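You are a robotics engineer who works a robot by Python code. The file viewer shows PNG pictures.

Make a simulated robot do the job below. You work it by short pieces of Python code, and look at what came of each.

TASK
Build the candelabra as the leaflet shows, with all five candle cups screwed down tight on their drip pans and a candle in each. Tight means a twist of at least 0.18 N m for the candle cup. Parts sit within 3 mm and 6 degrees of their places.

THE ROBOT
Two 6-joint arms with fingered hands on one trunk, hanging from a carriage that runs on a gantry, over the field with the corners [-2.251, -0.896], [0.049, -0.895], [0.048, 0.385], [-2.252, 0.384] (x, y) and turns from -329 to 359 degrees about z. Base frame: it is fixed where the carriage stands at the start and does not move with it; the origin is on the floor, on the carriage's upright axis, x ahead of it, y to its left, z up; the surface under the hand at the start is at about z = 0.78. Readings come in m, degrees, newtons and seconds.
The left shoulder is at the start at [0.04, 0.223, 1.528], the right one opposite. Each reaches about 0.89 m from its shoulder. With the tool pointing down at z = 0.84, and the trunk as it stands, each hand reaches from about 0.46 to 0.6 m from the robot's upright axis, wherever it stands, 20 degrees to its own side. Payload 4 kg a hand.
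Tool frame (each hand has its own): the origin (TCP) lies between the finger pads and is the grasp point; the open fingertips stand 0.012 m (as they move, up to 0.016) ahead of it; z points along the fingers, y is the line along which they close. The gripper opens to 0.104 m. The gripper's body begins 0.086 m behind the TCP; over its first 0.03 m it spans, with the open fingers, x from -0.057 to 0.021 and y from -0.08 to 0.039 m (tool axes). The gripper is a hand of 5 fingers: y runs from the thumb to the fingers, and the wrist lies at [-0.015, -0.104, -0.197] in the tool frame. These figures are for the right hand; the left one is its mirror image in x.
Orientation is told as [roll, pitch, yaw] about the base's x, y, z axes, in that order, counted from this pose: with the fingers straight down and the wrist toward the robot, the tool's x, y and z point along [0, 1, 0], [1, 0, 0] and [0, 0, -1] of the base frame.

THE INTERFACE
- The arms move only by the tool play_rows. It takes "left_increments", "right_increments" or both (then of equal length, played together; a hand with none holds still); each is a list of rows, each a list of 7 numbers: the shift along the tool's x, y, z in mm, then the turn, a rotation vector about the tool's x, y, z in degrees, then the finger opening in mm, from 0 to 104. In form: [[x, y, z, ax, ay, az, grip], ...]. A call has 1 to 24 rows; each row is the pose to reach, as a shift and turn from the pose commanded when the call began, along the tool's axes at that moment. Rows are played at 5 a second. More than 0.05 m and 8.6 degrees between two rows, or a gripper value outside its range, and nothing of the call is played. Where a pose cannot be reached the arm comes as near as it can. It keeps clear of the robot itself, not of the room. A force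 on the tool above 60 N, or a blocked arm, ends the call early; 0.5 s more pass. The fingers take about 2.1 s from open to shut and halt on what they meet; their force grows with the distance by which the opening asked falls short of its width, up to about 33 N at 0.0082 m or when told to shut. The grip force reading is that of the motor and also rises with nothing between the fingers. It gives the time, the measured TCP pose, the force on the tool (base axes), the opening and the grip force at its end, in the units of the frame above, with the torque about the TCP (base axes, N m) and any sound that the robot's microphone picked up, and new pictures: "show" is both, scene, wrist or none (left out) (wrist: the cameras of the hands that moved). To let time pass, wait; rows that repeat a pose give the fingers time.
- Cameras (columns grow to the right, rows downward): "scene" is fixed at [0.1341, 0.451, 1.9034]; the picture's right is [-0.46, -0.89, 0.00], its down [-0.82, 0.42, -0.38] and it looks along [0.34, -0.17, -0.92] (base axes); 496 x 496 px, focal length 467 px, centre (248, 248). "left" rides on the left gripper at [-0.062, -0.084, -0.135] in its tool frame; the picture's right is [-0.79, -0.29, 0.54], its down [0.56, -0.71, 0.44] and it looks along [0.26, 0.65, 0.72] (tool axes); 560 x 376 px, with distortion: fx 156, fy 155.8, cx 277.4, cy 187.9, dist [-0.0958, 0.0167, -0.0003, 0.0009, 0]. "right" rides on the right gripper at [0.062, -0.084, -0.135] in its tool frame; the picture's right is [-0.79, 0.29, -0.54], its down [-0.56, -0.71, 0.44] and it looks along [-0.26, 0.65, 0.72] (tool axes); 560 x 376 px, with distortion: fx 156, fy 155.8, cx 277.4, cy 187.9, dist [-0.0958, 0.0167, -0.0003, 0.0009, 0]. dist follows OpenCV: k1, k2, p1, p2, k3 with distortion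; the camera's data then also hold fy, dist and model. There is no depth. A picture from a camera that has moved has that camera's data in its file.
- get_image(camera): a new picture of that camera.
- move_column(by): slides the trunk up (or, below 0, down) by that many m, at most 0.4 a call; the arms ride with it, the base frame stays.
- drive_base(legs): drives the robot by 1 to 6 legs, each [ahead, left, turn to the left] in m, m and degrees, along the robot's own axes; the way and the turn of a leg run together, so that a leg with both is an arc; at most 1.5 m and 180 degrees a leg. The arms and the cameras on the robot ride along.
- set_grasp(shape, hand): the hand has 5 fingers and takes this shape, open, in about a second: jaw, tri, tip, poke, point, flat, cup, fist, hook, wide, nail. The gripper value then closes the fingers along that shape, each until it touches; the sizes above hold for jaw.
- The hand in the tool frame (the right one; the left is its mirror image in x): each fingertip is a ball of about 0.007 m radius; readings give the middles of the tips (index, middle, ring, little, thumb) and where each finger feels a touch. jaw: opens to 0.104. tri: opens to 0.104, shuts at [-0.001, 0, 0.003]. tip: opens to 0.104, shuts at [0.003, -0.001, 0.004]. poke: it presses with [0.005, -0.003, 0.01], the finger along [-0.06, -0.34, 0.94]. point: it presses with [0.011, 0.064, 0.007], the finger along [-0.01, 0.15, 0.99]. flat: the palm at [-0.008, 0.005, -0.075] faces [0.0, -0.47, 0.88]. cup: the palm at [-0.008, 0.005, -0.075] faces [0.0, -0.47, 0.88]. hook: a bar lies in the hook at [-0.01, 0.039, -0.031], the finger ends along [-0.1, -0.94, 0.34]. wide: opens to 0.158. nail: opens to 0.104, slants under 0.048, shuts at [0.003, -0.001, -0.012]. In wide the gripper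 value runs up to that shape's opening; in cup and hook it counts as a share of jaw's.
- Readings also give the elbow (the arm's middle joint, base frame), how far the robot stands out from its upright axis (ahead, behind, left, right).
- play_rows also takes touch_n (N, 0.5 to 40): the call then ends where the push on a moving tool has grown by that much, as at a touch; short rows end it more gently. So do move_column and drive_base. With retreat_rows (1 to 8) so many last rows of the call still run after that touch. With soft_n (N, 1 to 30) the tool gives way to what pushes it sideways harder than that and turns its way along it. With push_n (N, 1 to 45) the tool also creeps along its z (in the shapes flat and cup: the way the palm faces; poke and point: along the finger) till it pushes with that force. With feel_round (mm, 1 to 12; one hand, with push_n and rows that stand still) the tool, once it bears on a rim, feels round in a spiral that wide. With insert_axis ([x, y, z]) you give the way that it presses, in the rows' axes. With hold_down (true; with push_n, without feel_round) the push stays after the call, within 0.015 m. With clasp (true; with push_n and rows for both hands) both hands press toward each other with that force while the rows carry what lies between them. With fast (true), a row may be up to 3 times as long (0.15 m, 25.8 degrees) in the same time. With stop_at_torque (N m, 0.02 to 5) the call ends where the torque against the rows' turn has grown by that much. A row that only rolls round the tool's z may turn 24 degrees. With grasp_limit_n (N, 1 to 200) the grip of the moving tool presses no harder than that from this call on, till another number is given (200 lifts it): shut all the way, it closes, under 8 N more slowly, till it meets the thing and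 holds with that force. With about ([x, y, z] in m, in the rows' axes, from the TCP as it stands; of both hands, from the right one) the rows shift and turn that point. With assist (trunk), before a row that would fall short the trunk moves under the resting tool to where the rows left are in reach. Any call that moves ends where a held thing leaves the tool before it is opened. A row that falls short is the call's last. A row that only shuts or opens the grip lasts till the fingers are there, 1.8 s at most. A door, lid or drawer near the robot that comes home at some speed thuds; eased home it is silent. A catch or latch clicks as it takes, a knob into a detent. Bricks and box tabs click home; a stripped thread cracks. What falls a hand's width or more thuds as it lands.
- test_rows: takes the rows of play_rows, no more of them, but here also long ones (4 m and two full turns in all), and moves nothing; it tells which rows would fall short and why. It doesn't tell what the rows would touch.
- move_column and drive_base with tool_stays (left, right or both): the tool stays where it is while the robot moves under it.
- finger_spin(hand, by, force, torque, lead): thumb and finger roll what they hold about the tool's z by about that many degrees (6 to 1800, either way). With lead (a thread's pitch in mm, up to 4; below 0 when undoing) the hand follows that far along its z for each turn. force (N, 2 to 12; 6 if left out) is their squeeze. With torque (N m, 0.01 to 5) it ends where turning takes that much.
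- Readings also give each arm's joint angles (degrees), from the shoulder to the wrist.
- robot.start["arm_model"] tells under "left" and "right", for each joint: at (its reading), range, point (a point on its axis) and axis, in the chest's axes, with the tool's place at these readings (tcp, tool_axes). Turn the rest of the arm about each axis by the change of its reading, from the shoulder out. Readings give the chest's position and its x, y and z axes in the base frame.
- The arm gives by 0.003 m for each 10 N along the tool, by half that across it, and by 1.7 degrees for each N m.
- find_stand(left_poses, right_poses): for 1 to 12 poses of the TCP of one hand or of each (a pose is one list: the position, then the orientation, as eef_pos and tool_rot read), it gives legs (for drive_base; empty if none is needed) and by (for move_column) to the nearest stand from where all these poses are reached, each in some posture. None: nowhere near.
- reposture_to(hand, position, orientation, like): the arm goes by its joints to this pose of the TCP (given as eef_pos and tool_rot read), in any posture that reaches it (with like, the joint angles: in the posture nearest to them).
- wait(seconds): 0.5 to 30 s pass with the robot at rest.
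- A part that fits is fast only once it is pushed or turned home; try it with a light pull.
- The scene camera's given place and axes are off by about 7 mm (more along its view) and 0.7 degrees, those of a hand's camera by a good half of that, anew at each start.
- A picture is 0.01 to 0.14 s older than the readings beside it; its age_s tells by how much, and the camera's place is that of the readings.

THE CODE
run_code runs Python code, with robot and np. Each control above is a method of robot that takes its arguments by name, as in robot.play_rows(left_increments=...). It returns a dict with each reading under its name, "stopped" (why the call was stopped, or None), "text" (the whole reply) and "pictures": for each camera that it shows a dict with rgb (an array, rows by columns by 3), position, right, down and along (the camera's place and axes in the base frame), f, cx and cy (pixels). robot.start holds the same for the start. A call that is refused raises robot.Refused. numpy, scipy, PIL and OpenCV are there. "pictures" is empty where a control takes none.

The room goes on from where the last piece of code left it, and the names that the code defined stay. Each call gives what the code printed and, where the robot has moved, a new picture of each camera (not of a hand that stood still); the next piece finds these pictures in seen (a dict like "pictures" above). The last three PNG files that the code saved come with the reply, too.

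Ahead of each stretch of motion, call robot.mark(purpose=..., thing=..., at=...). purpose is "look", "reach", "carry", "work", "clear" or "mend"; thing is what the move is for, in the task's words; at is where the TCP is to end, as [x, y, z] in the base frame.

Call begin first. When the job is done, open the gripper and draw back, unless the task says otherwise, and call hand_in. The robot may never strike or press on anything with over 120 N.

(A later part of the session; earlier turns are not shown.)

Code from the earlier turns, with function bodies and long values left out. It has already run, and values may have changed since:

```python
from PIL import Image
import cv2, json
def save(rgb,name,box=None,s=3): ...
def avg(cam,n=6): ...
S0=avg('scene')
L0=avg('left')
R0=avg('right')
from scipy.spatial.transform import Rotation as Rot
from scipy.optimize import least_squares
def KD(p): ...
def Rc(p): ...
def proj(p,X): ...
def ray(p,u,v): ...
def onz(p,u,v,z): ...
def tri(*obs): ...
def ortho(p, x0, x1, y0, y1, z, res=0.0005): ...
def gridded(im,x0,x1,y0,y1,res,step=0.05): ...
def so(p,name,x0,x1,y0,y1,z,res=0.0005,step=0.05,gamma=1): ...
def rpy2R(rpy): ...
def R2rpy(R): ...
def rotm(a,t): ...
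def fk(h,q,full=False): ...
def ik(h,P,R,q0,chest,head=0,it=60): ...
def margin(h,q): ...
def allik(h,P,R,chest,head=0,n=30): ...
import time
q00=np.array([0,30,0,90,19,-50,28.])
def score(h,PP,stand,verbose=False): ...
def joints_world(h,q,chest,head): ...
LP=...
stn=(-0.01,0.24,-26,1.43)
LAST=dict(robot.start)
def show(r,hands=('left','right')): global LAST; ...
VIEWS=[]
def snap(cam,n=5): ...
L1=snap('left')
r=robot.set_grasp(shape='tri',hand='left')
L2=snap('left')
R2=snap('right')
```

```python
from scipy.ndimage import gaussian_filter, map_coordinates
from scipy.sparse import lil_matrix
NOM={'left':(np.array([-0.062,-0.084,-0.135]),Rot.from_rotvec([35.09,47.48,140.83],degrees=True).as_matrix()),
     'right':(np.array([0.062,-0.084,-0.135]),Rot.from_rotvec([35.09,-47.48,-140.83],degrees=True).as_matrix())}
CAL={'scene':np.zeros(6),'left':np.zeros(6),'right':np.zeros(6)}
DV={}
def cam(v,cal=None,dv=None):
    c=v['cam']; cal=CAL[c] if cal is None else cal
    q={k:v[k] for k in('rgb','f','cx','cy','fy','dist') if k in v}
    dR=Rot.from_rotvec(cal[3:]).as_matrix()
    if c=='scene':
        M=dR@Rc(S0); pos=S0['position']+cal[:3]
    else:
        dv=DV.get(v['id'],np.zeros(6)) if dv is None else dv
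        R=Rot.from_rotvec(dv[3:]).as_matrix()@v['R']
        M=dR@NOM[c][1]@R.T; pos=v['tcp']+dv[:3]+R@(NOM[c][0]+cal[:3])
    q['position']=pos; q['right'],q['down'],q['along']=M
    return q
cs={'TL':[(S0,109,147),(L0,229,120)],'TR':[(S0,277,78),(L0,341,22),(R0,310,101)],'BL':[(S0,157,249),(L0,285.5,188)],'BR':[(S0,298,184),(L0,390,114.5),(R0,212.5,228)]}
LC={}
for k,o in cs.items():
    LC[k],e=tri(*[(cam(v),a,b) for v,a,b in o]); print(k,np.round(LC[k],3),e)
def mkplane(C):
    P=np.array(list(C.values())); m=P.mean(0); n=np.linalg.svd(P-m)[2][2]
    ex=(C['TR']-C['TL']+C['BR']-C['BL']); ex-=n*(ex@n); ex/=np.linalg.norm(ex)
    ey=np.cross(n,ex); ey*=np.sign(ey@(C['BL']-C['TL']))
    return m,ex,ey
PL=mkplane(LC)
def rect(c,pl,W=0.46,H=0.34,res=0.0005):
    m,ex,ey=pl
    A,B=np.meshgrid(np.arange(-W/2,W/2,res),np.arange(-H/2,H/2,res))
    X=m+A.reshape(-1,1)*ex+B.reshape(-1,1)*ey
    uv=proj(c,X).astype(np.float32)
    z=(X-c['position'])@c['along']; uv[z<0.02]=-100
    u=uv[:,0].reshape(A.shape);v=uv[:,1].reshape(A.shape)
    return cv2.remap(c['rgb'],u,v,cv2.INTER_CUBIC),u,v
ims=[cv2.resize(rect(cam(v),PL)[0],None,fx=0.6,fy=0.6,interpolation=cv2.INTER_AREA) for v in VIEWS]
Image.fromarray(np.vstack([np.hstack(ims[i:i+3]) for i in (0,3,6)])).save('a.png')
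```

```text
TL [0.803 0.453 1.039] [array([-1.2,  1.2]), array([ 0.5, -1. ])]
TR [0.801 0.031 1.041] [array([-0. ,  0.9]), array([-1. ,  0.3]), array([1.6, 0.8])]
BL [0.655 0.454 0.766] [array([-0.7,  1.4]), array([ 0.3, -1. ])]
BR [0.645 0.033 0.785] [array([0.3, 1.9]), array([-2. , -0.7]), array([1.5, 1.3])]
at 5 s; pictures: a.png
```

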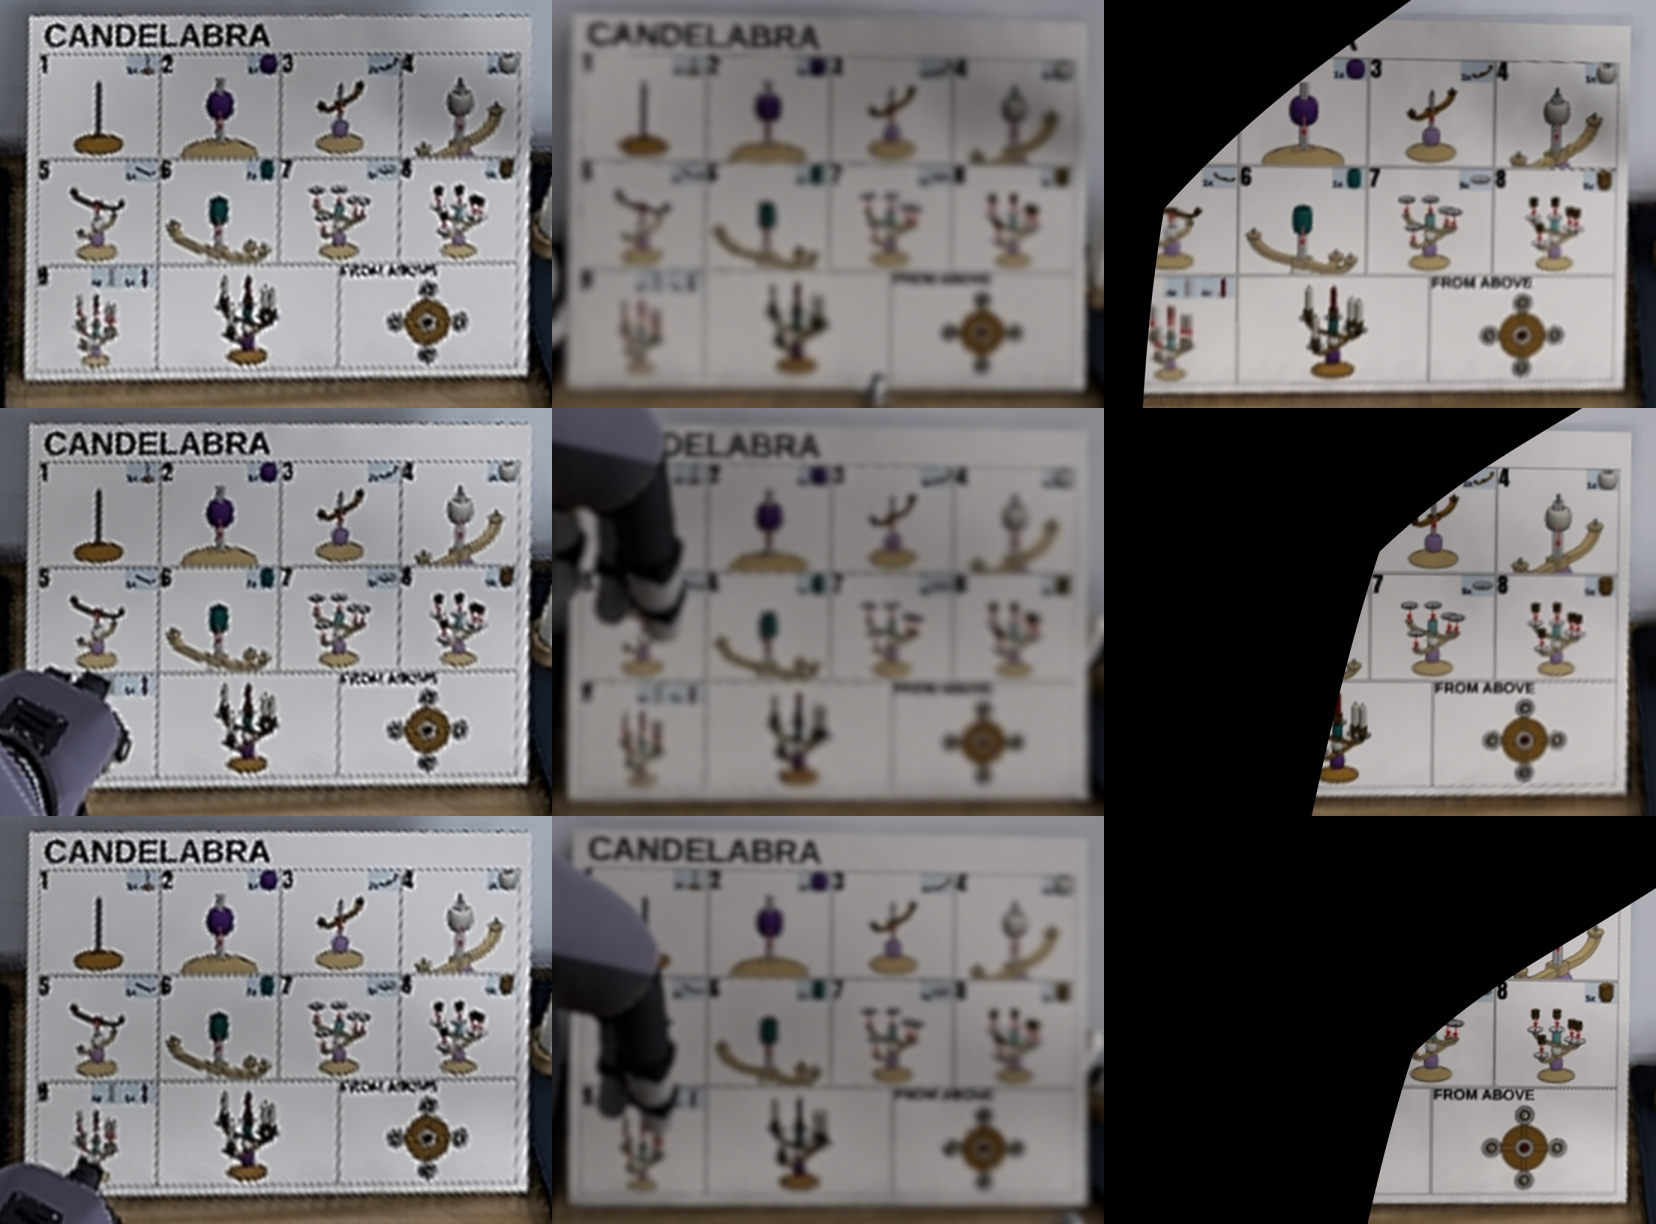

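```python
OBS={}   # name -> {view id:(u,v,sigma)}
PTS={}
RES=0.0005; W_,H_=0.46,0.34
def gray(im): return im.astype(np.float32).mean(2)
refc=cam(S0); refim,ru,rv=rect(refc,PL)
# feature centres in the 0.6-scaled rectified picture
FE=[(60,37),(130,37),(200,37),(255,37),(98,140),(219,105),(262,66),(340,108),(340,142),(460,103),(490,122),(402,66),(98,208),(97,245),(219,212),(180,236),(255,250),(272,170),(340,205),(338,245),(460,205),(457,245),(505,172),(95,318),(95,352),(247,305),(247,348),(428,322),(390,272),(44,172),(44,272),(165,170),(44,66),(160,66)]
FEUV=[(float(ru[int(b/0.6),int(a/0.6)]),float(rv[int(b/0.6),int(a/0.6)])) for a,b in FE]
def plane_hit(c,u,v,pl):
    m,ex,ey=pl; n=np.cross(ex,ey); d=ray(c,u,v); return c['position']+d*((m-c['position'])@n)/(d@n)
def patch(c,X,ex,ey,h,res=RES):
    g=np.arange(-h,h+1)*res; A,B=np.meshgrid(g,g)
    P=X+A.reshape(-1,1)*ex+B.reshape(-1,1)*ey
    uv=proj(c,P).astype(np.float32); z=(P-c['position'])@c['along']
    Hh,Ww=c['rgb'].shape[:2]
    ok=(z>0.02)&(uv[:,0]>0)&(uv[:,0]<Ww-1)&(uv[:,1]>0)&(uv[:,1]<Hh-1)
    im=cv2.remap(c['rgb'],uv[:,0].reshape(A.shape),uv[:,1].reshape(A.shape),cv2.INTER_CUBIC)
    return gray(im),ok.reshape(A.shape)
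def subpix(M):
    i,j=np.unravel_index(M.argmax(),M.shape)
    if i in(0,M.shape[0]-1) or j in(0,M.shape[1]-1): return None
    f=lambda a,b,c:(a-c)/(2*(a-2*b+c))
    return j+f(M[i,j-1],M[i,j],M[i,j+1]),i+f(M[i-1,j],M[i,j],M[i+1,j]),M[i,j]
def match_leaflet(v,srch=30,h=40,thr=0.88):
    c=cam(v); rc=cam(S0); m,ex,ey=PL; n=0
    for k,(u0,v0) in enumerate(FEUV):
        nm='f%d'%k; OBS.setdefault(nm,{})[0]=(u0,v0,0.25); OBS[nm].pop(v['id'],None)
        X=plane_hit(rc,u0,v0,PL); PTS.setdefault(nm,X)
        T,_=patch(rc,X,ex,ey,h+12); I,ok=patch(c,X,ex,ey,h+srch)
        if ok[srch:-srch,srch:-srch].mean()<1: continue
        best=None
        for sT,sI in((2,4),(3,3),(5,2),(7,2)):
            M=cv2.matchTemplate(gaussian_filter(I,sI),gaussian_filter(T,sT)[12:-12,12:-12].copy(),cv2.TM_CCOEFF_NORMED)
            s=subpix(M)
            if s and (best is None or s[2]>best[2]): best=s
        if best and best[2]>thr:
            Y=X+(best[0]-srch)*RES*ex+(best[1]-srch)*RES*ey
            uv=proj(c,Y)[0]; px=np.linalg.norm(proj(c,Y+0.001*ex)[0]-uv)
            OBS[nm][v['id']]=(uv[0],uv[1],max(0.2,0.5*px)); n+=1
    return n
ZP={}
def BA(verbose=True,pose_sig=(0.0004,0.07)):
    global PL
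    names=[k for k in OBS if len(OBS[k])>=2 or k in ZP]
    for k in names:
        if k not in PTS: PTS[k]=tri(*[(cam(VIEWS[i]),o[0],o[1]) for i,o in OBS[k].items()])[0]
    vids=sorted({i for k in names for i in OBS[k]}); hv=[i for i in vids if VIEWS[i]['cam']!='scene']
    cams=['scene','left','right']; n0=18+6*len(hv)
    lf=[j for j,k in enumerate(names) if k[0]=='f' and k[1:].isdigit()]
    m,ex,ey=PL; nn=np.cross(ex,ey)
    x0=np.r_[np.concatenate([CAL[c] for c in cams]),np.concatenate([DV.get(i,np.zeros(6)) for i in hv]),np.concatenate([PTS[k] for k in names]),0,0,0]
    byv={i:([j for j,k in enumerate(names) if i in OBS[k]]) for i in vids}
    ob={i:np.array([OBS[names[j]][i] for j in byv[i]]) for i in vids}
    zp=[(j,)+ZP[k] for j,k in enumerate(names) if k in ZP]
    def res(x,det=False):
        P=x[n0:-3].reshape(-1,3); out=[];d={}
        for i in vids:
            v=VIEWS[i]; ci=cams.index(v['cam'])
            c=cam(v,x[6*ci:6*ci+6],x[18+6*hv.index(i):24+6*hv.index(i)] if i in hv else None)
            e=proj(c,P[byv[i]])-ob[i][:,:2]; d[i]=e; e=(e/ob[i][:,2:]).ravel(); out.append(np.sign(e)*np.sqrt(8*(np.sqrt(1+e*e/4)-1)))
        out.append(x[:6]/np.r_[[0.007]*3,[0.012]*3]); out.append(x[6:18]/np.tile(np.r_[[0.003]*3,[0.007]*3],2))
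        out.append(x[18:n0]/np.tile(np.r_[[pose_sig[0]]*3,[np.radians(pose_sig[1])]*3],len(hv)))
        Q=P[lf]-m; out.append((Q@nn-x[-3]-x[-2]*(Q@ex)-x[-1]*(Q@ey))/0.0002)
        out.append(np.array([(P[j,2]-z)/s for j,z,s in zp]))
        return d if det else np.concatenate(out)
    s=least_squares(res,x0,x_scale=0.001,max_nfev=15); x=s.x
    for ci,c in enumerate(cams): CAL[c]=x[6*ci:6*ci+6].copy()
    for a,i in enumerate(hv): DV[i]=x[18+6*a:24+6*a].copy()
    P=x[n0:-3].reshape(-1,3)
    for j,k in enumerate(names): PTS[k]=P[j].copy()
    mm=P[lf].mean(0); n=np.linalg.svd(P[lf]-mm)[2][2]; e1=ex-n*(ex@n); e1/=np.linalg.norm(e1); e2=np.cross(n,e1); e2*=np.sign(e2@ey)
    PL=(m-n*((m-mm)@n),e1,e2)
    if verbose:
        sd=np.sqrt(np.diag(np.linalg.pinv(s.jac.T@s.jac)))
        d=res(x,True); print('cost',round(2*s.cost,1),'n',len(s.fun)-len(x))
        print('rms',{i:(len(e),round(float(np.sqrt((e**2).mean())),2)) for i,e in d.items()})
        for ci,c in enumerate(cams): print(c,np.round(CAL[c][:3]*1e3,1),np.round(np.degrees(CAL[c][3:]),2),'+-',np.round(sd[6*ci:6*ci+3]*1e3,1),np.round(np.degrees(sd[6*ci+3:6*ci+6]),2))
        for j,k in enumerate(names):
            if j not in lf: print(' ',k,np.round(PTS[k],4),'+-',np.round(sd[n0+3*j:n0+3*j+3]*1e3,1),'maxerr',round(max(np.abs(d[i][byv[i].index(j)]).max() for i in OBS[k]),1))
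t=time.time()
for it in range(2):
    print([match_leaflet(v,srch=40 if it==0 else 12) for v in VIEWS if v['cam']!='scene']); BA()
print(time.time()-t, PL)
```

```text
[33, 19, 28, 10, 26, 5]
cost 34.8 n 239
rms {0: (33, 0.06), 1: (33, 0.06), 2: (19, 0.09), 4: (28, 0.06), 5: (10, 0.06), 7: (26, 0.05), 8: (5, 0.13)}
scene [-5.9  9.3  1.5] [ 0.13 -0.31 -0.13] +- [4.3 4.1 4. ] [0.21 0.2  0.25]
left [-1.3  2.1  2.3] [ 0.12  0.13 -0.03] +- [1.7 1.6 2.2] [0.19 0.18 0.21]
right [-2.6  0.1 -2. ] [0.27 0.13 0.29] +- [1.5 1.3 2.2] [0.23 0.21 0.22]
[33, 18, 28, 10, 26, 5]
cost 34.6 n 237
rms {0: (33, 0.06), 1: (33, 0.06), 2: (18, 0.09), 4: (28, 0.07), 5: (10, 0.07), 7: (26, 0.05), 8: (5, 0.12)}
scene [-6.   9.9  0.8] [ 0.09 -0.33 -0.15] +- [4.3 4.2 4. ] [0.21 0.2  0.25]
left [-1.5  2.1  2.2] [ 0.14  0.13 -0.03] +- [1.8 1.6 2.2] [0.19 0.19 0.21]
right [-2.6  0.1 -2. ] [0.28 0.14 0.29] +- [1.5 1.3 2.2] [0.24 0.21 0.22]
15.721412897109985 (array([0.71750465, 0.24309548, 0.91286095]), array([ 0.00770249, -0.99989477,  0.01229345]), array([-0.50587069, -0.01450094, -0.86248743]))
at 5 s; pictures: none, as the robot has not moved
```

```python
EX=np.array([0,-1.,0]); EY=np.array([-1.,0,0])
FLAT={}
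def add_flat(name,vref,u,v,z,h): FLAT[name]=(vref['id'],u,v,h); PTS[name]=onz(cam(vref),u,v,z)
def match_flat(name,views,srch=24,thr=0.85):
    i0,u0,v0,h=FLAT[name]; rc=cam(VIEWS[i0]); X=onz(rc,u0,v0,PTS[name][2]); h=int(h/RES)
    OBS.setdefault(name,{})[i0]=(u0,v0,0.3); T,_=patch(rc,X,EX,EY,h+12); out={}
    for v in views:
        if v['id']==i0: continue
        OBS[name].pop(v['id'],None); c=cam(v)
        I,ok=patch(c,X,EX,EY,h+srch)
        if ok[srch:-srch,srch:-srch].mean()<1: continue
        best=None
        for sT,sI in((1,3),(2,2),(4,1.5),(6,1.5)):
            s=subpix(cv2.matchTemplate(gaussian_filter(I,sI),gaussian_filter(T,sT)[12:-12,12:-12].copy(),cv2.TM_CCOEFF_NORMED))
            if s and (best is None or s[2]>best[2]): best=s
        if best: out[v['id']]=round(float(best[2]),2)
        if best and best[2]>thr:
            Y=X+(best[0]-srch)*RES*EX+(best[1]-srch)*RES*EY; uv=proj(c,Y)[0]
            px=max(np.linalg.norm(proj(c,Y+0.001*e)[0]-uv) for e in(EX,EY))
            OBS[name][v['id']]=(uv[0],uv[1],max(0.3,0.7*px))
    return out
b=lambda x,y:(270+x/6-0.42,90+y/6-0.42)
a_=lambda x,y:(20+x/6-0.42,190+y/6-0.42)
for nm,xy,z,h in [('pan1',b(374,819),0.786,0.009),('pan2',b(592,732),0.786,0.009),('pan3',b(588,516),0.784,0.009),('pan4',b(864,737),0.786,0.009),
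   ('st1',b(487,780),0.79,0.017),('st2',b(585,929),0.79,0.018),('hubA',a_(466,477),0.795,0.02),('hubB',a_(564,704),0.795,0.02),
   ('trL',a_(1070,985),0.786,0.012),('trR',b(555,1075),0.786,0.012),('trR2',b(1078,805),0.786,0.012)]:
    add_flat(nm,S0,*xy,z,h)
    print(nm,match_flat(nm,[v for v in VIEWS if v['cam']!='scene']))
BA()
```

```text
pan1 {1: 0.96, 2: 0.85, 4: 0.98, 5: 0.89, 7: 0.96, 8: 0.91}
pan2 {1: 0.84, 2: 0.78, 4: 0.74, 5: 0.7, 7: 0.78, 8: 0.58}
pan3 {1: 0.82, 2: 0.81, 4: 0.76, 5: 0.86, 7: 0.79}
pan4 {4: 0.81, 5: 0.95, 7: 0.69, 8: 0.9}
st1 {1: 0.97, 2: 0.97, 4: 0.84, 5: 0.98, 7: 0.66, 8: 0.94}
st2 {1: 0.98, 4: 0.98, 5: 0.96, 7: 0.97}
hubA {1: 0.53, 7: 0.42}
hubB {4: 0.91, 7: 0.97}
trL {1: 1.0, 4: 0.99, 7: 0.99}
trR {1: 0.98, 4: 0.98, 7: 0.98}
trR2 {5: 0.92, 8: 0.7}
cost 55.3 n 278
rms {0: (42, 0.08), 1: (38, 0.1), 2: (19, 0.1), 4: (33, 0.13), 5: (16, 0.09), 7: (31, 0.19), 8: (8, 0.12)}
scene [-6.   9.   1.1] [ 0.12 -0.29 -0.16] +- [4.  3.7 3.8] [0.19 0.18 0.24]
left [-1.9  1.7  3.1] [ 0.07  0.26 -0.02] +- [1.6 1.5 2.1] [0.18 0.16 0.21]
right [-1.8  0.3 -2.9] [0.49 0.07 0.33] +- [1.3 1.2 2.2] [0.21 0.2  0.22]
  pan1 [0.4846 0.0217 0.7924] +- [1.2 1.3 2.8] maxerr 0.1
  pan3 [ 0.5734 -0.1497  0.7847] +- [2.8 4.4 7.7] maxerr 0.0
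  pan4 [ 0.4195 -0.194   0.7898] +- [1.9 2.3 3.4] maxerr 0.2
  st1 [ 0.4784 -0.0334  0.7903] +- [1.3 1.5 3. ] maxerr 0.3
  st2 [ 0.3979 -0.0326  0.7909] +- [1.4 1.6 2.9] maxerr 0.3
  hubB [0.5421 0.6094 0.7973] +- [2.3 2.2 3.6] maxerr 0.2
  trL [0.3474 0.4747 0.7844] +- [1.8 1.8 3.5] maxerr 0.5
  trR [0.3494 0.0098 0.7777] +- [1.4 1.8 3.2] maxerr 1.0
  trR2 [ 0.349  -0.2605  0.786 ] +- [2.2 2.8 3.7] maxerr 0.1
at 5 s; pictures: none, as the robot has not moved
```

```python
def virt(c,X,span=0.08,N=400,up=(0,0,1),gamma=1.0):
    X=np.array(X,float); d=X-c['position']; D=np.linalg.norm(d); d/=D
    r=np.cross(d,up); r/=np.linalg.norm(r); dn=np.cross(d,r)
    q={'position':c['position'],'right':r,'down':dn,'along':d,'f':D*N/span,'cx':(N-1)/2,'cy':(N-1)/2}
    g=(np.arange(N)-(N-1)/2)*span/N; A,B=np.meshgrid(g,g)
    uv=proj(c,X+A.reshape(-1,1)*r+B.reshape(-1,1)*dn).astype(np.float32)
    im=cv2.remap(c['rgb'],uv[:,0].reshape(N,N),uv[:,1].reshape(N,N),cv2.INTER_LANCZOS4)
    if gamma!=1: im=(255*(im/255.)**gamma).astype(np.uint8)
    q['rgb']=im; return q
def circ(C,r,n=(0,0,1),k=48):
    n=np.array(n,float); n/=np.linalg.norm(n); a=np.cross(n,[1,0,0.01]); a/=np.linalg.norm(a); b=np.cross(n,a)
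    t=np.linspace(0,2*np.pi,k+1)[:,None]; return np.array(C)+r*(np.cos(t)*a+np.sin(t)*b)
def draw(q,curves=(),pts=(),col=(0,255,0),ticks=True):
    im=q['rgb'].copy()
    for cv in curves: cv2.polylines(im,[np.round(proj(q,cv)*16).astype(np.int32)],False,col,1,cv2.LINE_AA,4)
    for p in pts:
        u=proj(q,p)[0]; cv2.drawMarker(im,(int(round(u[0])),int(round(u[1]))),(255,0,0),cv2.MARKER_CROSS,9,1)
    if ticks:
        N=im.shape[0]
        for k in range(0,N,50):
            cv2.line(im,(k,0),(k,6),(255,255,0)); cv2.line(im,(0,k),(6,k),(255,255,0))
    return im
def sheet(ims,name,cols=3):
    while len(ims)%cols: ims=ims+[np.zeros_like(ims[0])]
    Image.fromarray(np.vstack([np.hstack(ims[i:i+cols]) for i in range(0,len(ims),cols)])).save(name)
def cen(q,fn):
    im=q['rgb'].astype(float); m=fn(im[...,0],im[...,1],im[...,2]).astype(np.uint8)
    n,lab,stt,ce=cv2.connectedComponentsWithStats(m); k=1+np.argmax(stt[1:,4])
    ct=cv2.findContours((lab==k).astype(np.uint8),cv2.RETR_EXTERNAL,cv2.CHAIN_APPROX_NONE)[0][0]
    ct=cv2.convexHull(ct); M=cv2.moments(ct); x,y,w,h=cv2.boundingRect(ct)
    return M['m10']/M['m00'],M['m01']/M['m00'],w,h
Xp=np.array([0.485,0.455,0.80]); qs=[virt(cam(v),Xp) for v in (L0,L1,L2)]
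cs=[cen(q,lambda r,g,b:(b-g>22)&(r-g>8)) for q in qs]; print(np.round(cs,1))
Xp,e=tri(*[(q,c[0],c[1]) for q,c in zip(qs,cs)]); print(Xp,e)
ROD=np.array([0.488,0.252,0.955])
sheet([draw(q,pts=[Xp]) for q in qs]+[draw(virt(cam(v),ROD,0.06),pts=[ROD]) for v in (L0,L1,L2)]+[draw(virt(cam(v),ROD,0.06),pts=[ROD]) for v in (S0,)],'a.png')
sheet([draw(virt(cam(v),[0.488,0.252,0.86],0.24,600)) for v in (L0,L1,L2,S0)],'b.png',2)
```

```text
[[266.2 217.  240.  261. ]
 [269.4 215.1 243.  236. ]
 [272.4 212.1 238.  238. ]]
[0.48622811 0.44031862 0.80446952] [array([ 0. , -0.2]), array([ 1.4, -0.4]), array([-1.4,  0.6])]
at 5 s; pictures: a.png, b.png
```

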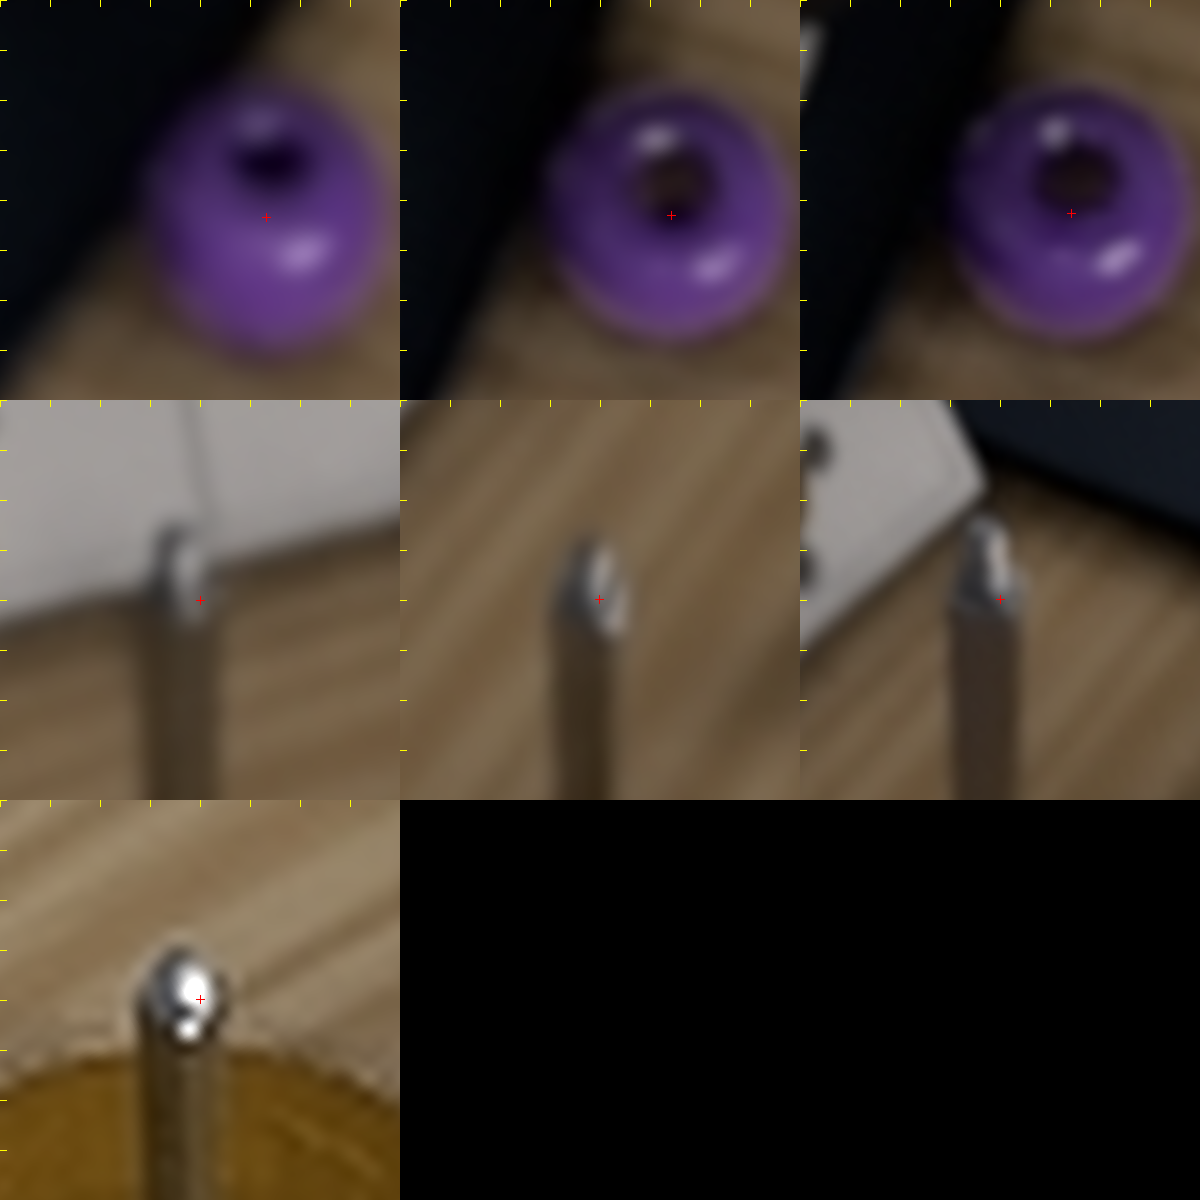

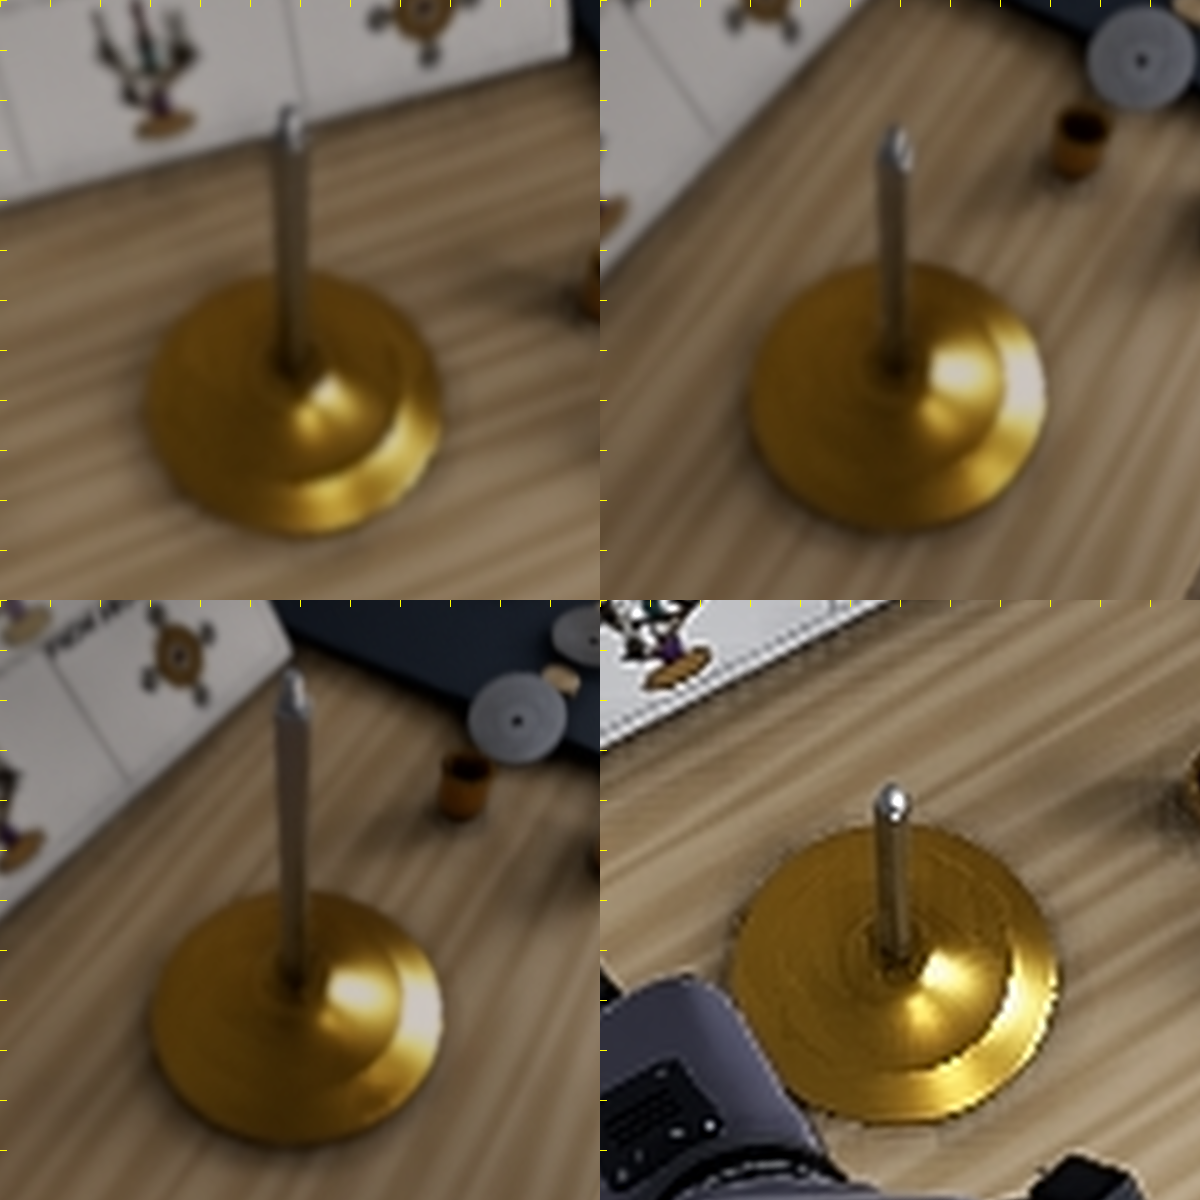

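```python
from scipy.spatial.transform import Slerp
GRIP={'left':104.,'right':104.}
def pose(h): return np.array(LAST[h+'_eef_pos']),rpy2R(LAST[h+'_tool_rot'])
def plan(h,wps,v=40,w=7.5,blend=0.03,start=None,g0=None):
    # wps: (P,R,grip); returns poses on a corner-rounded path with an eased speed
    P0,R0=start or pose(h); K=[(P0,R0,GRIP[h] if g0 is None else g0)]
    for P,R,g in wps:
        R=K[-1][1] if R is None else (rpy2R(R) if np.size(R)==3 else R)
        K.append((np.array(P,float),R,K[-1][2] if g is None else g))
    L=[max(np.linalg.norm(b[0]-a[0])*1000/v,np.degrees(Rot.from_matrix(a[1].T@b[1]).magnitude())/w,1e-3) for a,b in zip(K,K[1:])]
    S=np.r_[0,np.cumsum(L)]; T=S[-1]; sl=Slerp(S,Rot.from_matrix([k[1] for k in K]))
    PP=np.array([k[0] for k in K]); GG=np.array([k[2] for k in K])
    ramp=min(1.5,T); n=max(1,int(np.ceil(T+ramp))); tt=np.linspace(0,n,400); sp=np.minimum(1,np.minimum(tt,n-tt)/ramp+0.05); cs=np.r_[0,np.cumsum((sp[1:]+sp[:-1])/2)]; cs*=T/cs[-1]
    out=[]; b=blend*1000/v
    for i in range(1,n+1):
        s=float(np.interp(i,tt,cs)); hw=min(b,s,T-s); ss=np.clip(np.linspace(s-hw,s+hw,9),0,T)
        P=np.array([np.interp(ss,S,PP[:,k]).mean() for k in range(3)])
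        out.append((P,sl(ss).mean().as_matrix(),float(np.interp(s,S,GG))))
    return out
def torows(poses,P0,R0):
    return [[round(float(x),3) for x in np.r_[R0.T@(P-P0)*1000,Rot.from_matrix(R0.T@R).as_rotvec(degrees=True),min(104,max(0,g))]] for P,R,g in poses]
def check(h,poses,verbose=True):
    q=np.array(LAST[h+'_joint angles']); ch=np.array(LAST['chest position']); hd=LAST['robot x, y, heading'][2]; mm=99; dq=0; worst=0; s6=99
    for P,R,g in poses:
        q2,e=ik(h,P,R,q,ch,hd); dq=max(dq,np.abs(q2-q).max()); q=q2; mm=min(mm,margin(h,q)); worst=max(worst,e); s6=min(s6,abs(q[5]))
    if verbose: print('check n=%d margin %.0f maxdq %.0f min|q6| %.0f err %.4f'%(len(poses),mm,dq,s6,worst),np.round(q))
    return worst<1e-3 and mm>1.5 and dq<35
def run(h,poses,quiet=False,**kw):
    P0,R0=pose(h); k=int(np.ceil(len(poses)/24)); m=int(np.ceil(len(poses)/k))
    for i in range(0,len(poses),m):
        ch=poses[i:i+m]
        r=robot.play_rows(**{h+'_increments':torows(ch,P0,R0)},show='none',**kw)
        GRIP[h]=ch[-1][2]; P0,R0=ch[-1][:2]
        if r['stopped']: break
    if quiet: globals()['LAST']=r
    else: show(r,(h,))
    extra(r); return r
def extra(r):
    for l in r['text'].split('\n'):
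        k=l.split(':')[0]
        if k not in robot.start and l.strip(): print('   >',l)
def go(h,wps,v=40,w=7.5,blend=0.03,force=False,**kw):
    ps=plan(h,wps,v,w,blend)
    if not check(h,ps) and not force: print('NOT RUN'); return None
    return run(h,ps,**kw)
def grip(h,g,n=1,**kw):
    r=robot.play_rows(**{h+'_increments':[[0,0,0,0,0,0,g]]*n},show='none',**kw); GRIP[h]=g; show(r,(h,)); extra(r); print('  tips',r[h+'_fingertips']); return r
Rg=rpy2R([-30,0,-20]); Pg=Xp-0.006*Rg[:,2]
pre=Pg+np.array([0,0.012,0.06])
robot.mark(purpose='reach',thing='purple bead',at=list(Pg))
go('left',[(pre,Rg,76)])
L3=snap('left'); print(LAST['left_fingertips'])
print(match_leaflet(L3,12),[match_flat(k,[L3]) for k in FLAT])
```

```text
check n=6 margin 21 maxdq 17 min|q6| 30 err 0.0000 [-24.  44.   0.  96.  76. -31.  -3.]
t 6.3 stopped None base [-0.0144, 0.2407, -26.0] chest [-0.0125, 0.2396, 1.4328]
  left [0.4865, 0.456, 0.8726] [-30.1, -0.2, -20.0] F [0.4, 0.7, -0.2] M [-0.01, 0.02, 0.03] gap 0.0761 gf 0.0 q [-24.9, 44.2, 0.0, 96.2, 76.4, -30.1, -2.8]
   > left joints allow a turn about the tool's z of: [0.0, -130.0]
[[-0.0106, 0.0447, 0.004], [0.0102, 0.0446, 0.005], [0.0256, -0.0074, -0.0552], [0.0421, -0.0104, -0.0615], [-0.0001, -0.045, 0.0036]]
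29 [{9: 0.84}, {9: 0.61}, {}, {9: 0.76}, {9: 0.46}, {9: 0.95}, {}, {9: 0.66}, {}, {9: 0.99}, {}]
at 6 s; pictures: scene, left
```

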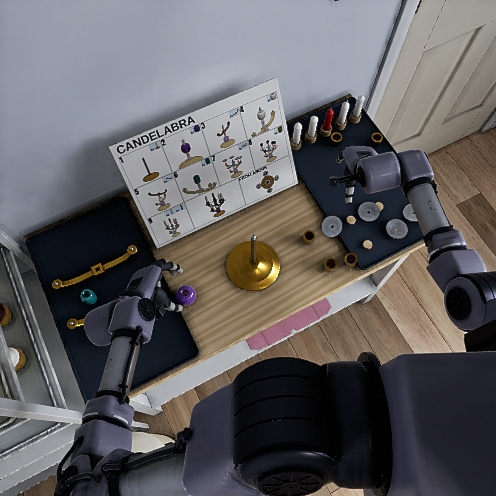

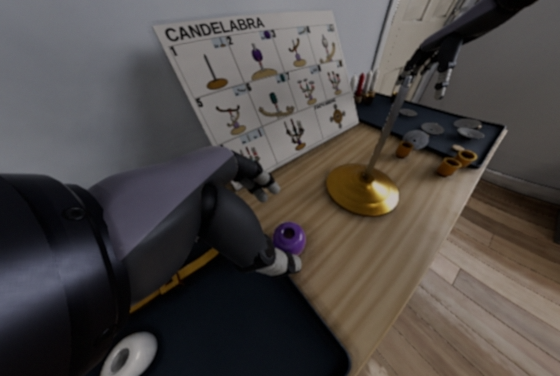

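```python
S3=snap('scene')
BA()
qs=[virt(cam(v),Xp) for v in (L0,L1,L2,L3,S3)]
cs=[cen(q,lambda r,g,b:(b-g>22)&(r-g>8)) for q in qs]; print(np.round(cs,1))
Xp2,e=tri(*[(qs[i],cs[i][0],cs[i][1]) for i in (0,1,2,4)]); print(Xp2,e)
ROD=np.array([0.490,0.254,0.955])
sheet([draw(q,pts=[Xp2],curves=[circ(Xp2,0.0237,q['along'])]) for q in qs[2:]]+[draw(virt(cam(v),ROD,0.06,gamma=0.7),pts=[ROD]) for v in (L2,L3,S3)],'a.png')
sheet([draw(virt(cam(v),[0.49,0.254,0.87],0.24,800,gamma=0.7)) for v in (L3,)],'b.png',1)
```

```text
cost 72.0 n 340
rms {0: (42, 0.07), 1: (38, 0.11), 2: (19, 0.11), 4: (33, 0.11), 5: (16, 0.11), 7: (31, 0.41), 8: (8, 0.11), 9: (31, 0.1)}
scene [-6.7  9.4 -0.5] [ 0.04 -0.27 -0.21] +- [3.8 3.6 3.6] [0.18 0.17 0.18]
left [-1.6  2.3  2.7] [ 0.09  0.22 -0.05] +- [1.4 1.4 1.4] [0.13 0.15 0.17]
right [-0.9 -0.3 -3.2] [ 0.54 -0.05  0.28] +- [1.1 1.2 1.2] [0.18 0.19 0.18]
  pan1 [0.4844 0.0225 0.7934] +- [1.1 1.1 1.5] maxerr 0.1
  pan3 [ 0.5722 -0.1475  0.7879] +- [2.5 4.2 7.1] maxerr 0.0
  pan4 [ 0.4192 -0.1922  0.7914] +- [1.5 2.1 2.5] maxerr 0.1
  st1 [ 0.4782 -0.0324  0.7913] +- [1.1 1.3 1.9] maxerr 0.3
  st2 [ 0.3977 -0.0313  0.7924] +- [1.2 1.3 1.5] maxerr 0.4
  hubB [0.5422 0.6092 0.7983] +- [1.9 2.  2.8] maxerr 0.2
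  trL [0.3478 0.4748 0.7856] +- [1.5 1.6 2.7] maxerr 0.5
  trR [0.3491 0.0129 0.7825] +- [1.2 1.4 1.7] maxerr 2.4
  trR2 [ 0.3488 -0.2583  0.7879] +- [1.8 2.6 2.8] maxerr 0.1
[[199.4 197.1 238.  256. ]
 [197.7 198.1 240.  234. ]
 [200.  196.4 234.  234. ]
 [201.2 190.7 230.  225. ]
 [196.8 197.4 238.  238. ]]
[0.48670955 0.44065394 0.80438379] [array([-0.2,  0.1]), array([ 0.8, -1.1]), array([-1.5,  0.6]), array([0.9, 0. ])]
at 6 s; pictures: a.png, b.png
```

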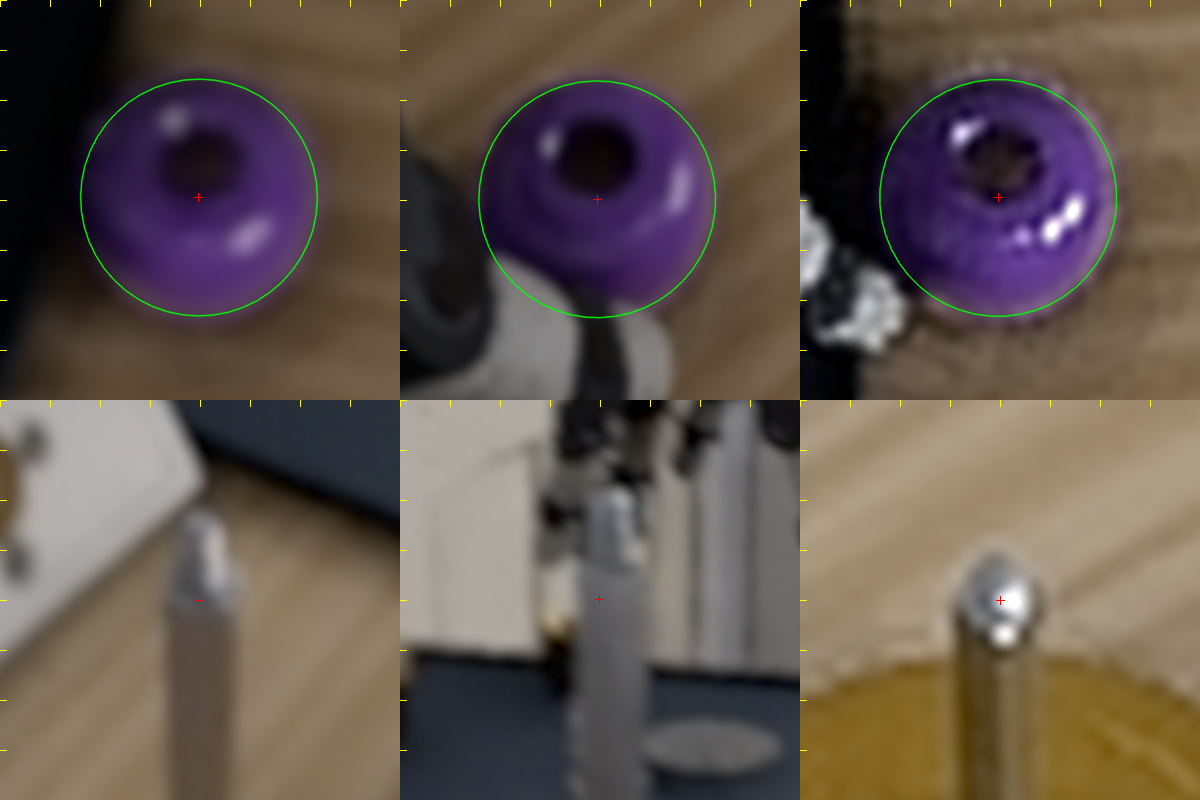

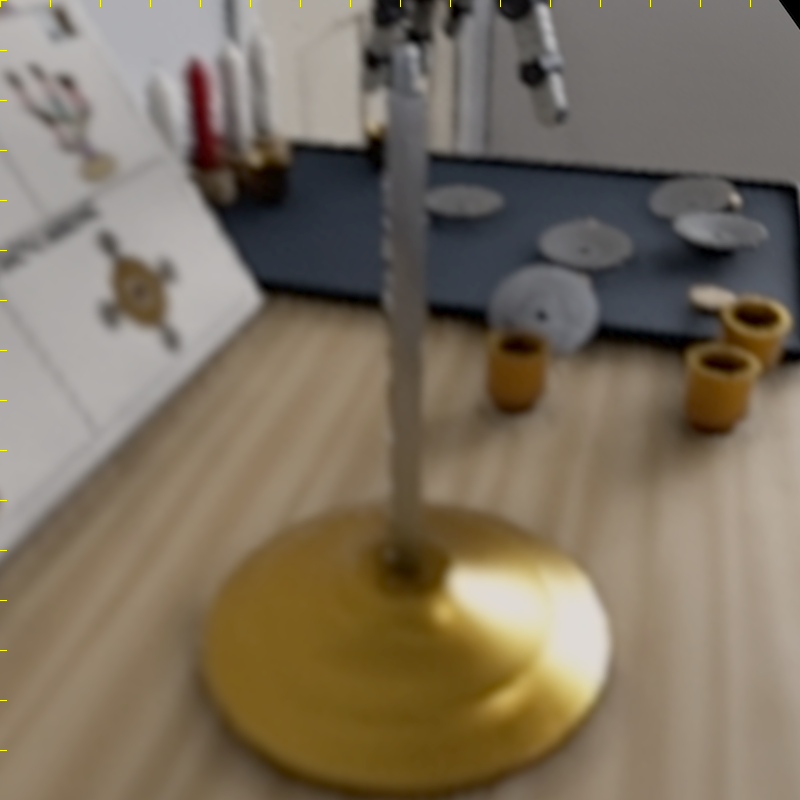

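```python
OBS['trR'].pop(7,None)
Xp=Xp2; Pg=Xp-0.0055*Rg[:,2]
go('left',[(Pg,Rg,66)],v=22)
print(Pg, np.round(Rg.T@(Xp-pose('left')[0])*1000,1))
L4=snap('left'); print(LAST['left_fingertips'])
q=virt(cam(L4),Xp,0.12,600,gamma=0.7)
P,R=pose('left')
Image.fromarray(draw(q,pts=[Xp]+[P+R@np.array(t) for t in LAST['left_fingertips']],curves=[circ(Xp,0.0237,q['along'])]+[circ(P+R@np.array(t),0.007,q['along']) for t in LAST['left_fingertips']])).save('a.png')
```

```text
check n=5 margin 42 maxdq 4 min|q6| 31 err 0.0000 [-16.  35.   0.  82.  79. -34. -18.]
t 7.7 stopped None base [-0.0144, 0.2407, -26.0] chest [-0.0125, 0.2395, 1.4328]
  left [0.4885, 0.4421, 0.8082] [-29.8, -0.1, -20.1] F [-0.8, 0.6, -0.5] M [-0.01, 0.02, 0.0] gap 0.0665 gf 0.0 q [-16.0, 34.3, 0.0, 82.4, 79.1, -34.1, -17.8]
   > left joints allow a turn about the tool's z of: [50.0, -170.0]
[0.48765011 0.44323809 0.80914693] [ 0.2 -1.2  4.3]
[[-0.0092, 0.0392, 0.0042], [0.0099, 0.0394, 0.0039], [0.0256, -0.0074, -0.0552], [0.0421, -0.0104, -0.0615], [-0.0003, -0.0415, 0.0032]]
at 8 s; pictures: scene, left, a.png
```

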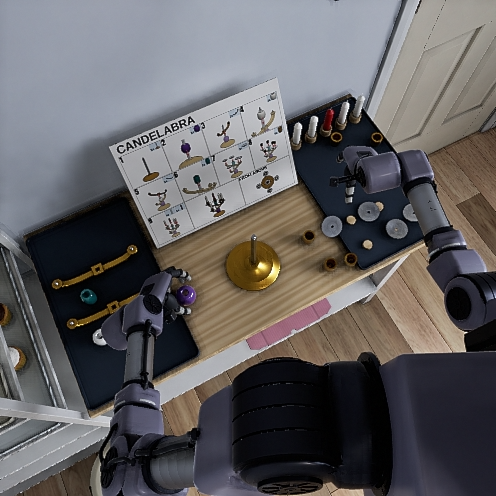

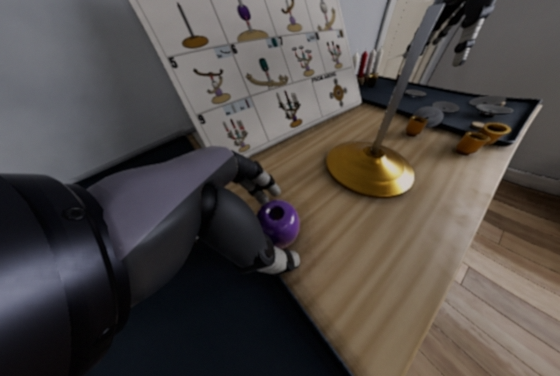

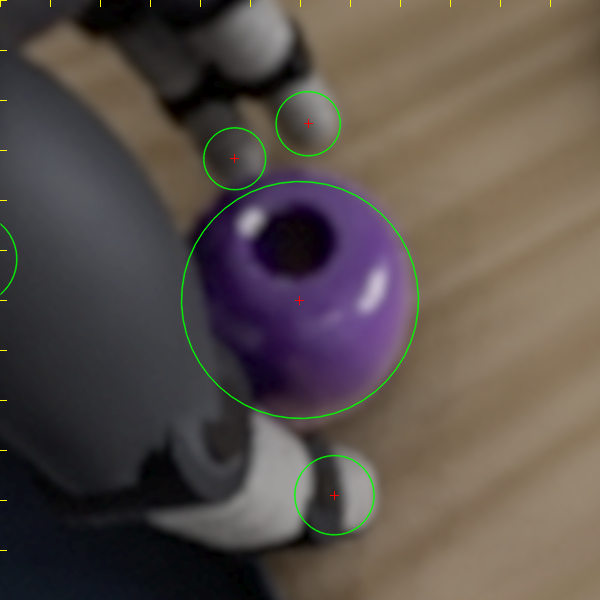

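```python
r=grip('left',0,grasp_limit_n=15); print(r['text'])
L5=snap('left')
def handview(v,X,span=0.12,N=600,extra_c=(),gamma=0.7,tips=True):
    q=virt(cam(v),X,span,N,gamma=gamma); h=v['cam']; P,R=v['tcp'],v['R']
    tp=[P+R@np.array(t) for t in LAST[h+'_fingertips']] if tips else []
    return q,draw(q,pts=[X],curves=list(extra_c)+[circ(t,0.007,q['along']) for t in tp])
q,im=handview(L5,Xp,extra_c=[circ(Xp+[0,0,0.024],0.0085)]); Image.fromarray(im).save('a.png')
```

```text
t 9.6 stopped None base [-0.0144, 0.2407, -26.0] chest [-0.0126, 0.2396, 1.4328]
  left [0.488, 0.4423, 0.8082] [-30.0, 0.0, -20.0] F [0.1, -0.6, 0.6] M [0.01, 0.03, 0.01] gap 0.0381 gf 15.1 q [-16.1, 34.3, 0.0, 82.5, 78.9, -34.1, -17.5]
   > left_mean force: [0.05, -0.03, 0.13]
   > left_touch: [[-0.0064, 0.0214, 0.003], [0.0089, 0.021, 0.0043], -, -, [0.0009, -0.0231, 0.0031]]
   > right_mean force: [0.22, 0.32, 0.02]
   > left joints allow a turn about the tool's z of: [50.0, -170.0]
  tips [[-0.0074, 0.025, 0.0038], [0.0101, 0.0265, 0.0033], [0.0261, -0.0077, -0.0612], [0.0417, -0.0089, -0.0662], [0.0, -0.0283, 0.0031]]
time_s: 9.6
left_eef_pos: [0.488, 0.4423, 0.8082]
left_tool_rot: [-30.0, 0.0, -20.0]
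left_force: [0.1, -0.6, 0.6]
left_mean force: [0.05, -0.03, 0.13]
left_moment: [0.01, 0.03, 0.01]
left_finger_gap: 0.0381
left_grasp_force: 15.1
left_shape: tri
left_fingertips: [[-0.0074, 0.025, 0.0038], [0.0101, 0.0265, 0.0033], [0.0261, -0.0077, -0.0612], [0.0417, -0.0089, -0.0662], [0.0, -0.0283, 0.0031]]
left_touch: [[-0.0064, 0.0214, 0.003], [0.0089, 0.021, 0.0043], -, -, [0.0009, -0.0231, 0.0031]]
left_joint angles: [-16.1, 34.3, 0.0, 82.5, 78.9, -34.1, -17.5]
left_elbow: [0.164, 0.6168, 1.1518]
right_eef_pos: [0.5453, -0.0359, 0.8937]
right_tool_rot: [0.0, 0.0, -25.9]
right_force: [0.1, 0.1, -0.5]
right_mean force: [0.22, 0.32, 0.02]
right_moment: [-0.01, 0.0, -0.01]
right_finger_gap: 0.1037
right_grasp_force: 0.1
right_shape: jaw
right_fingertips: [[0.0113, 0.0579, 0.004], [-0.0098, 0.0592, 0.0037], [-0.0314, 0.0592, -0.0007], [-0.0549, 0.055, -0.0175], [0.0003, -0.0583, 0.0026]]
right_joint angles: [29.3, -15.2, 0.0, 54.1, 159.5, 48.0, -168.0]
right_elbow: [0.1363, 0.0197, 1.1584]
left joints allow a turn about the tool's z of: [50.0, -170.0]
trunk travel left (down, up): [-0.686, 0.114]
robot x, y, heading: [-0.0144, 0.2407, -26.0]
stands out: [0.699, 0.094, 0.558, 0.291]
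chest position: [-0.0126, 0.2396, 1.4328]
chest axes: [[0.8986, -0.4389, 0.0], [0.4389, 0.8986, -0.0001], [0.0001, 0.0, 1.0]]
at 10 s; pictures: scene, left, a.png
```

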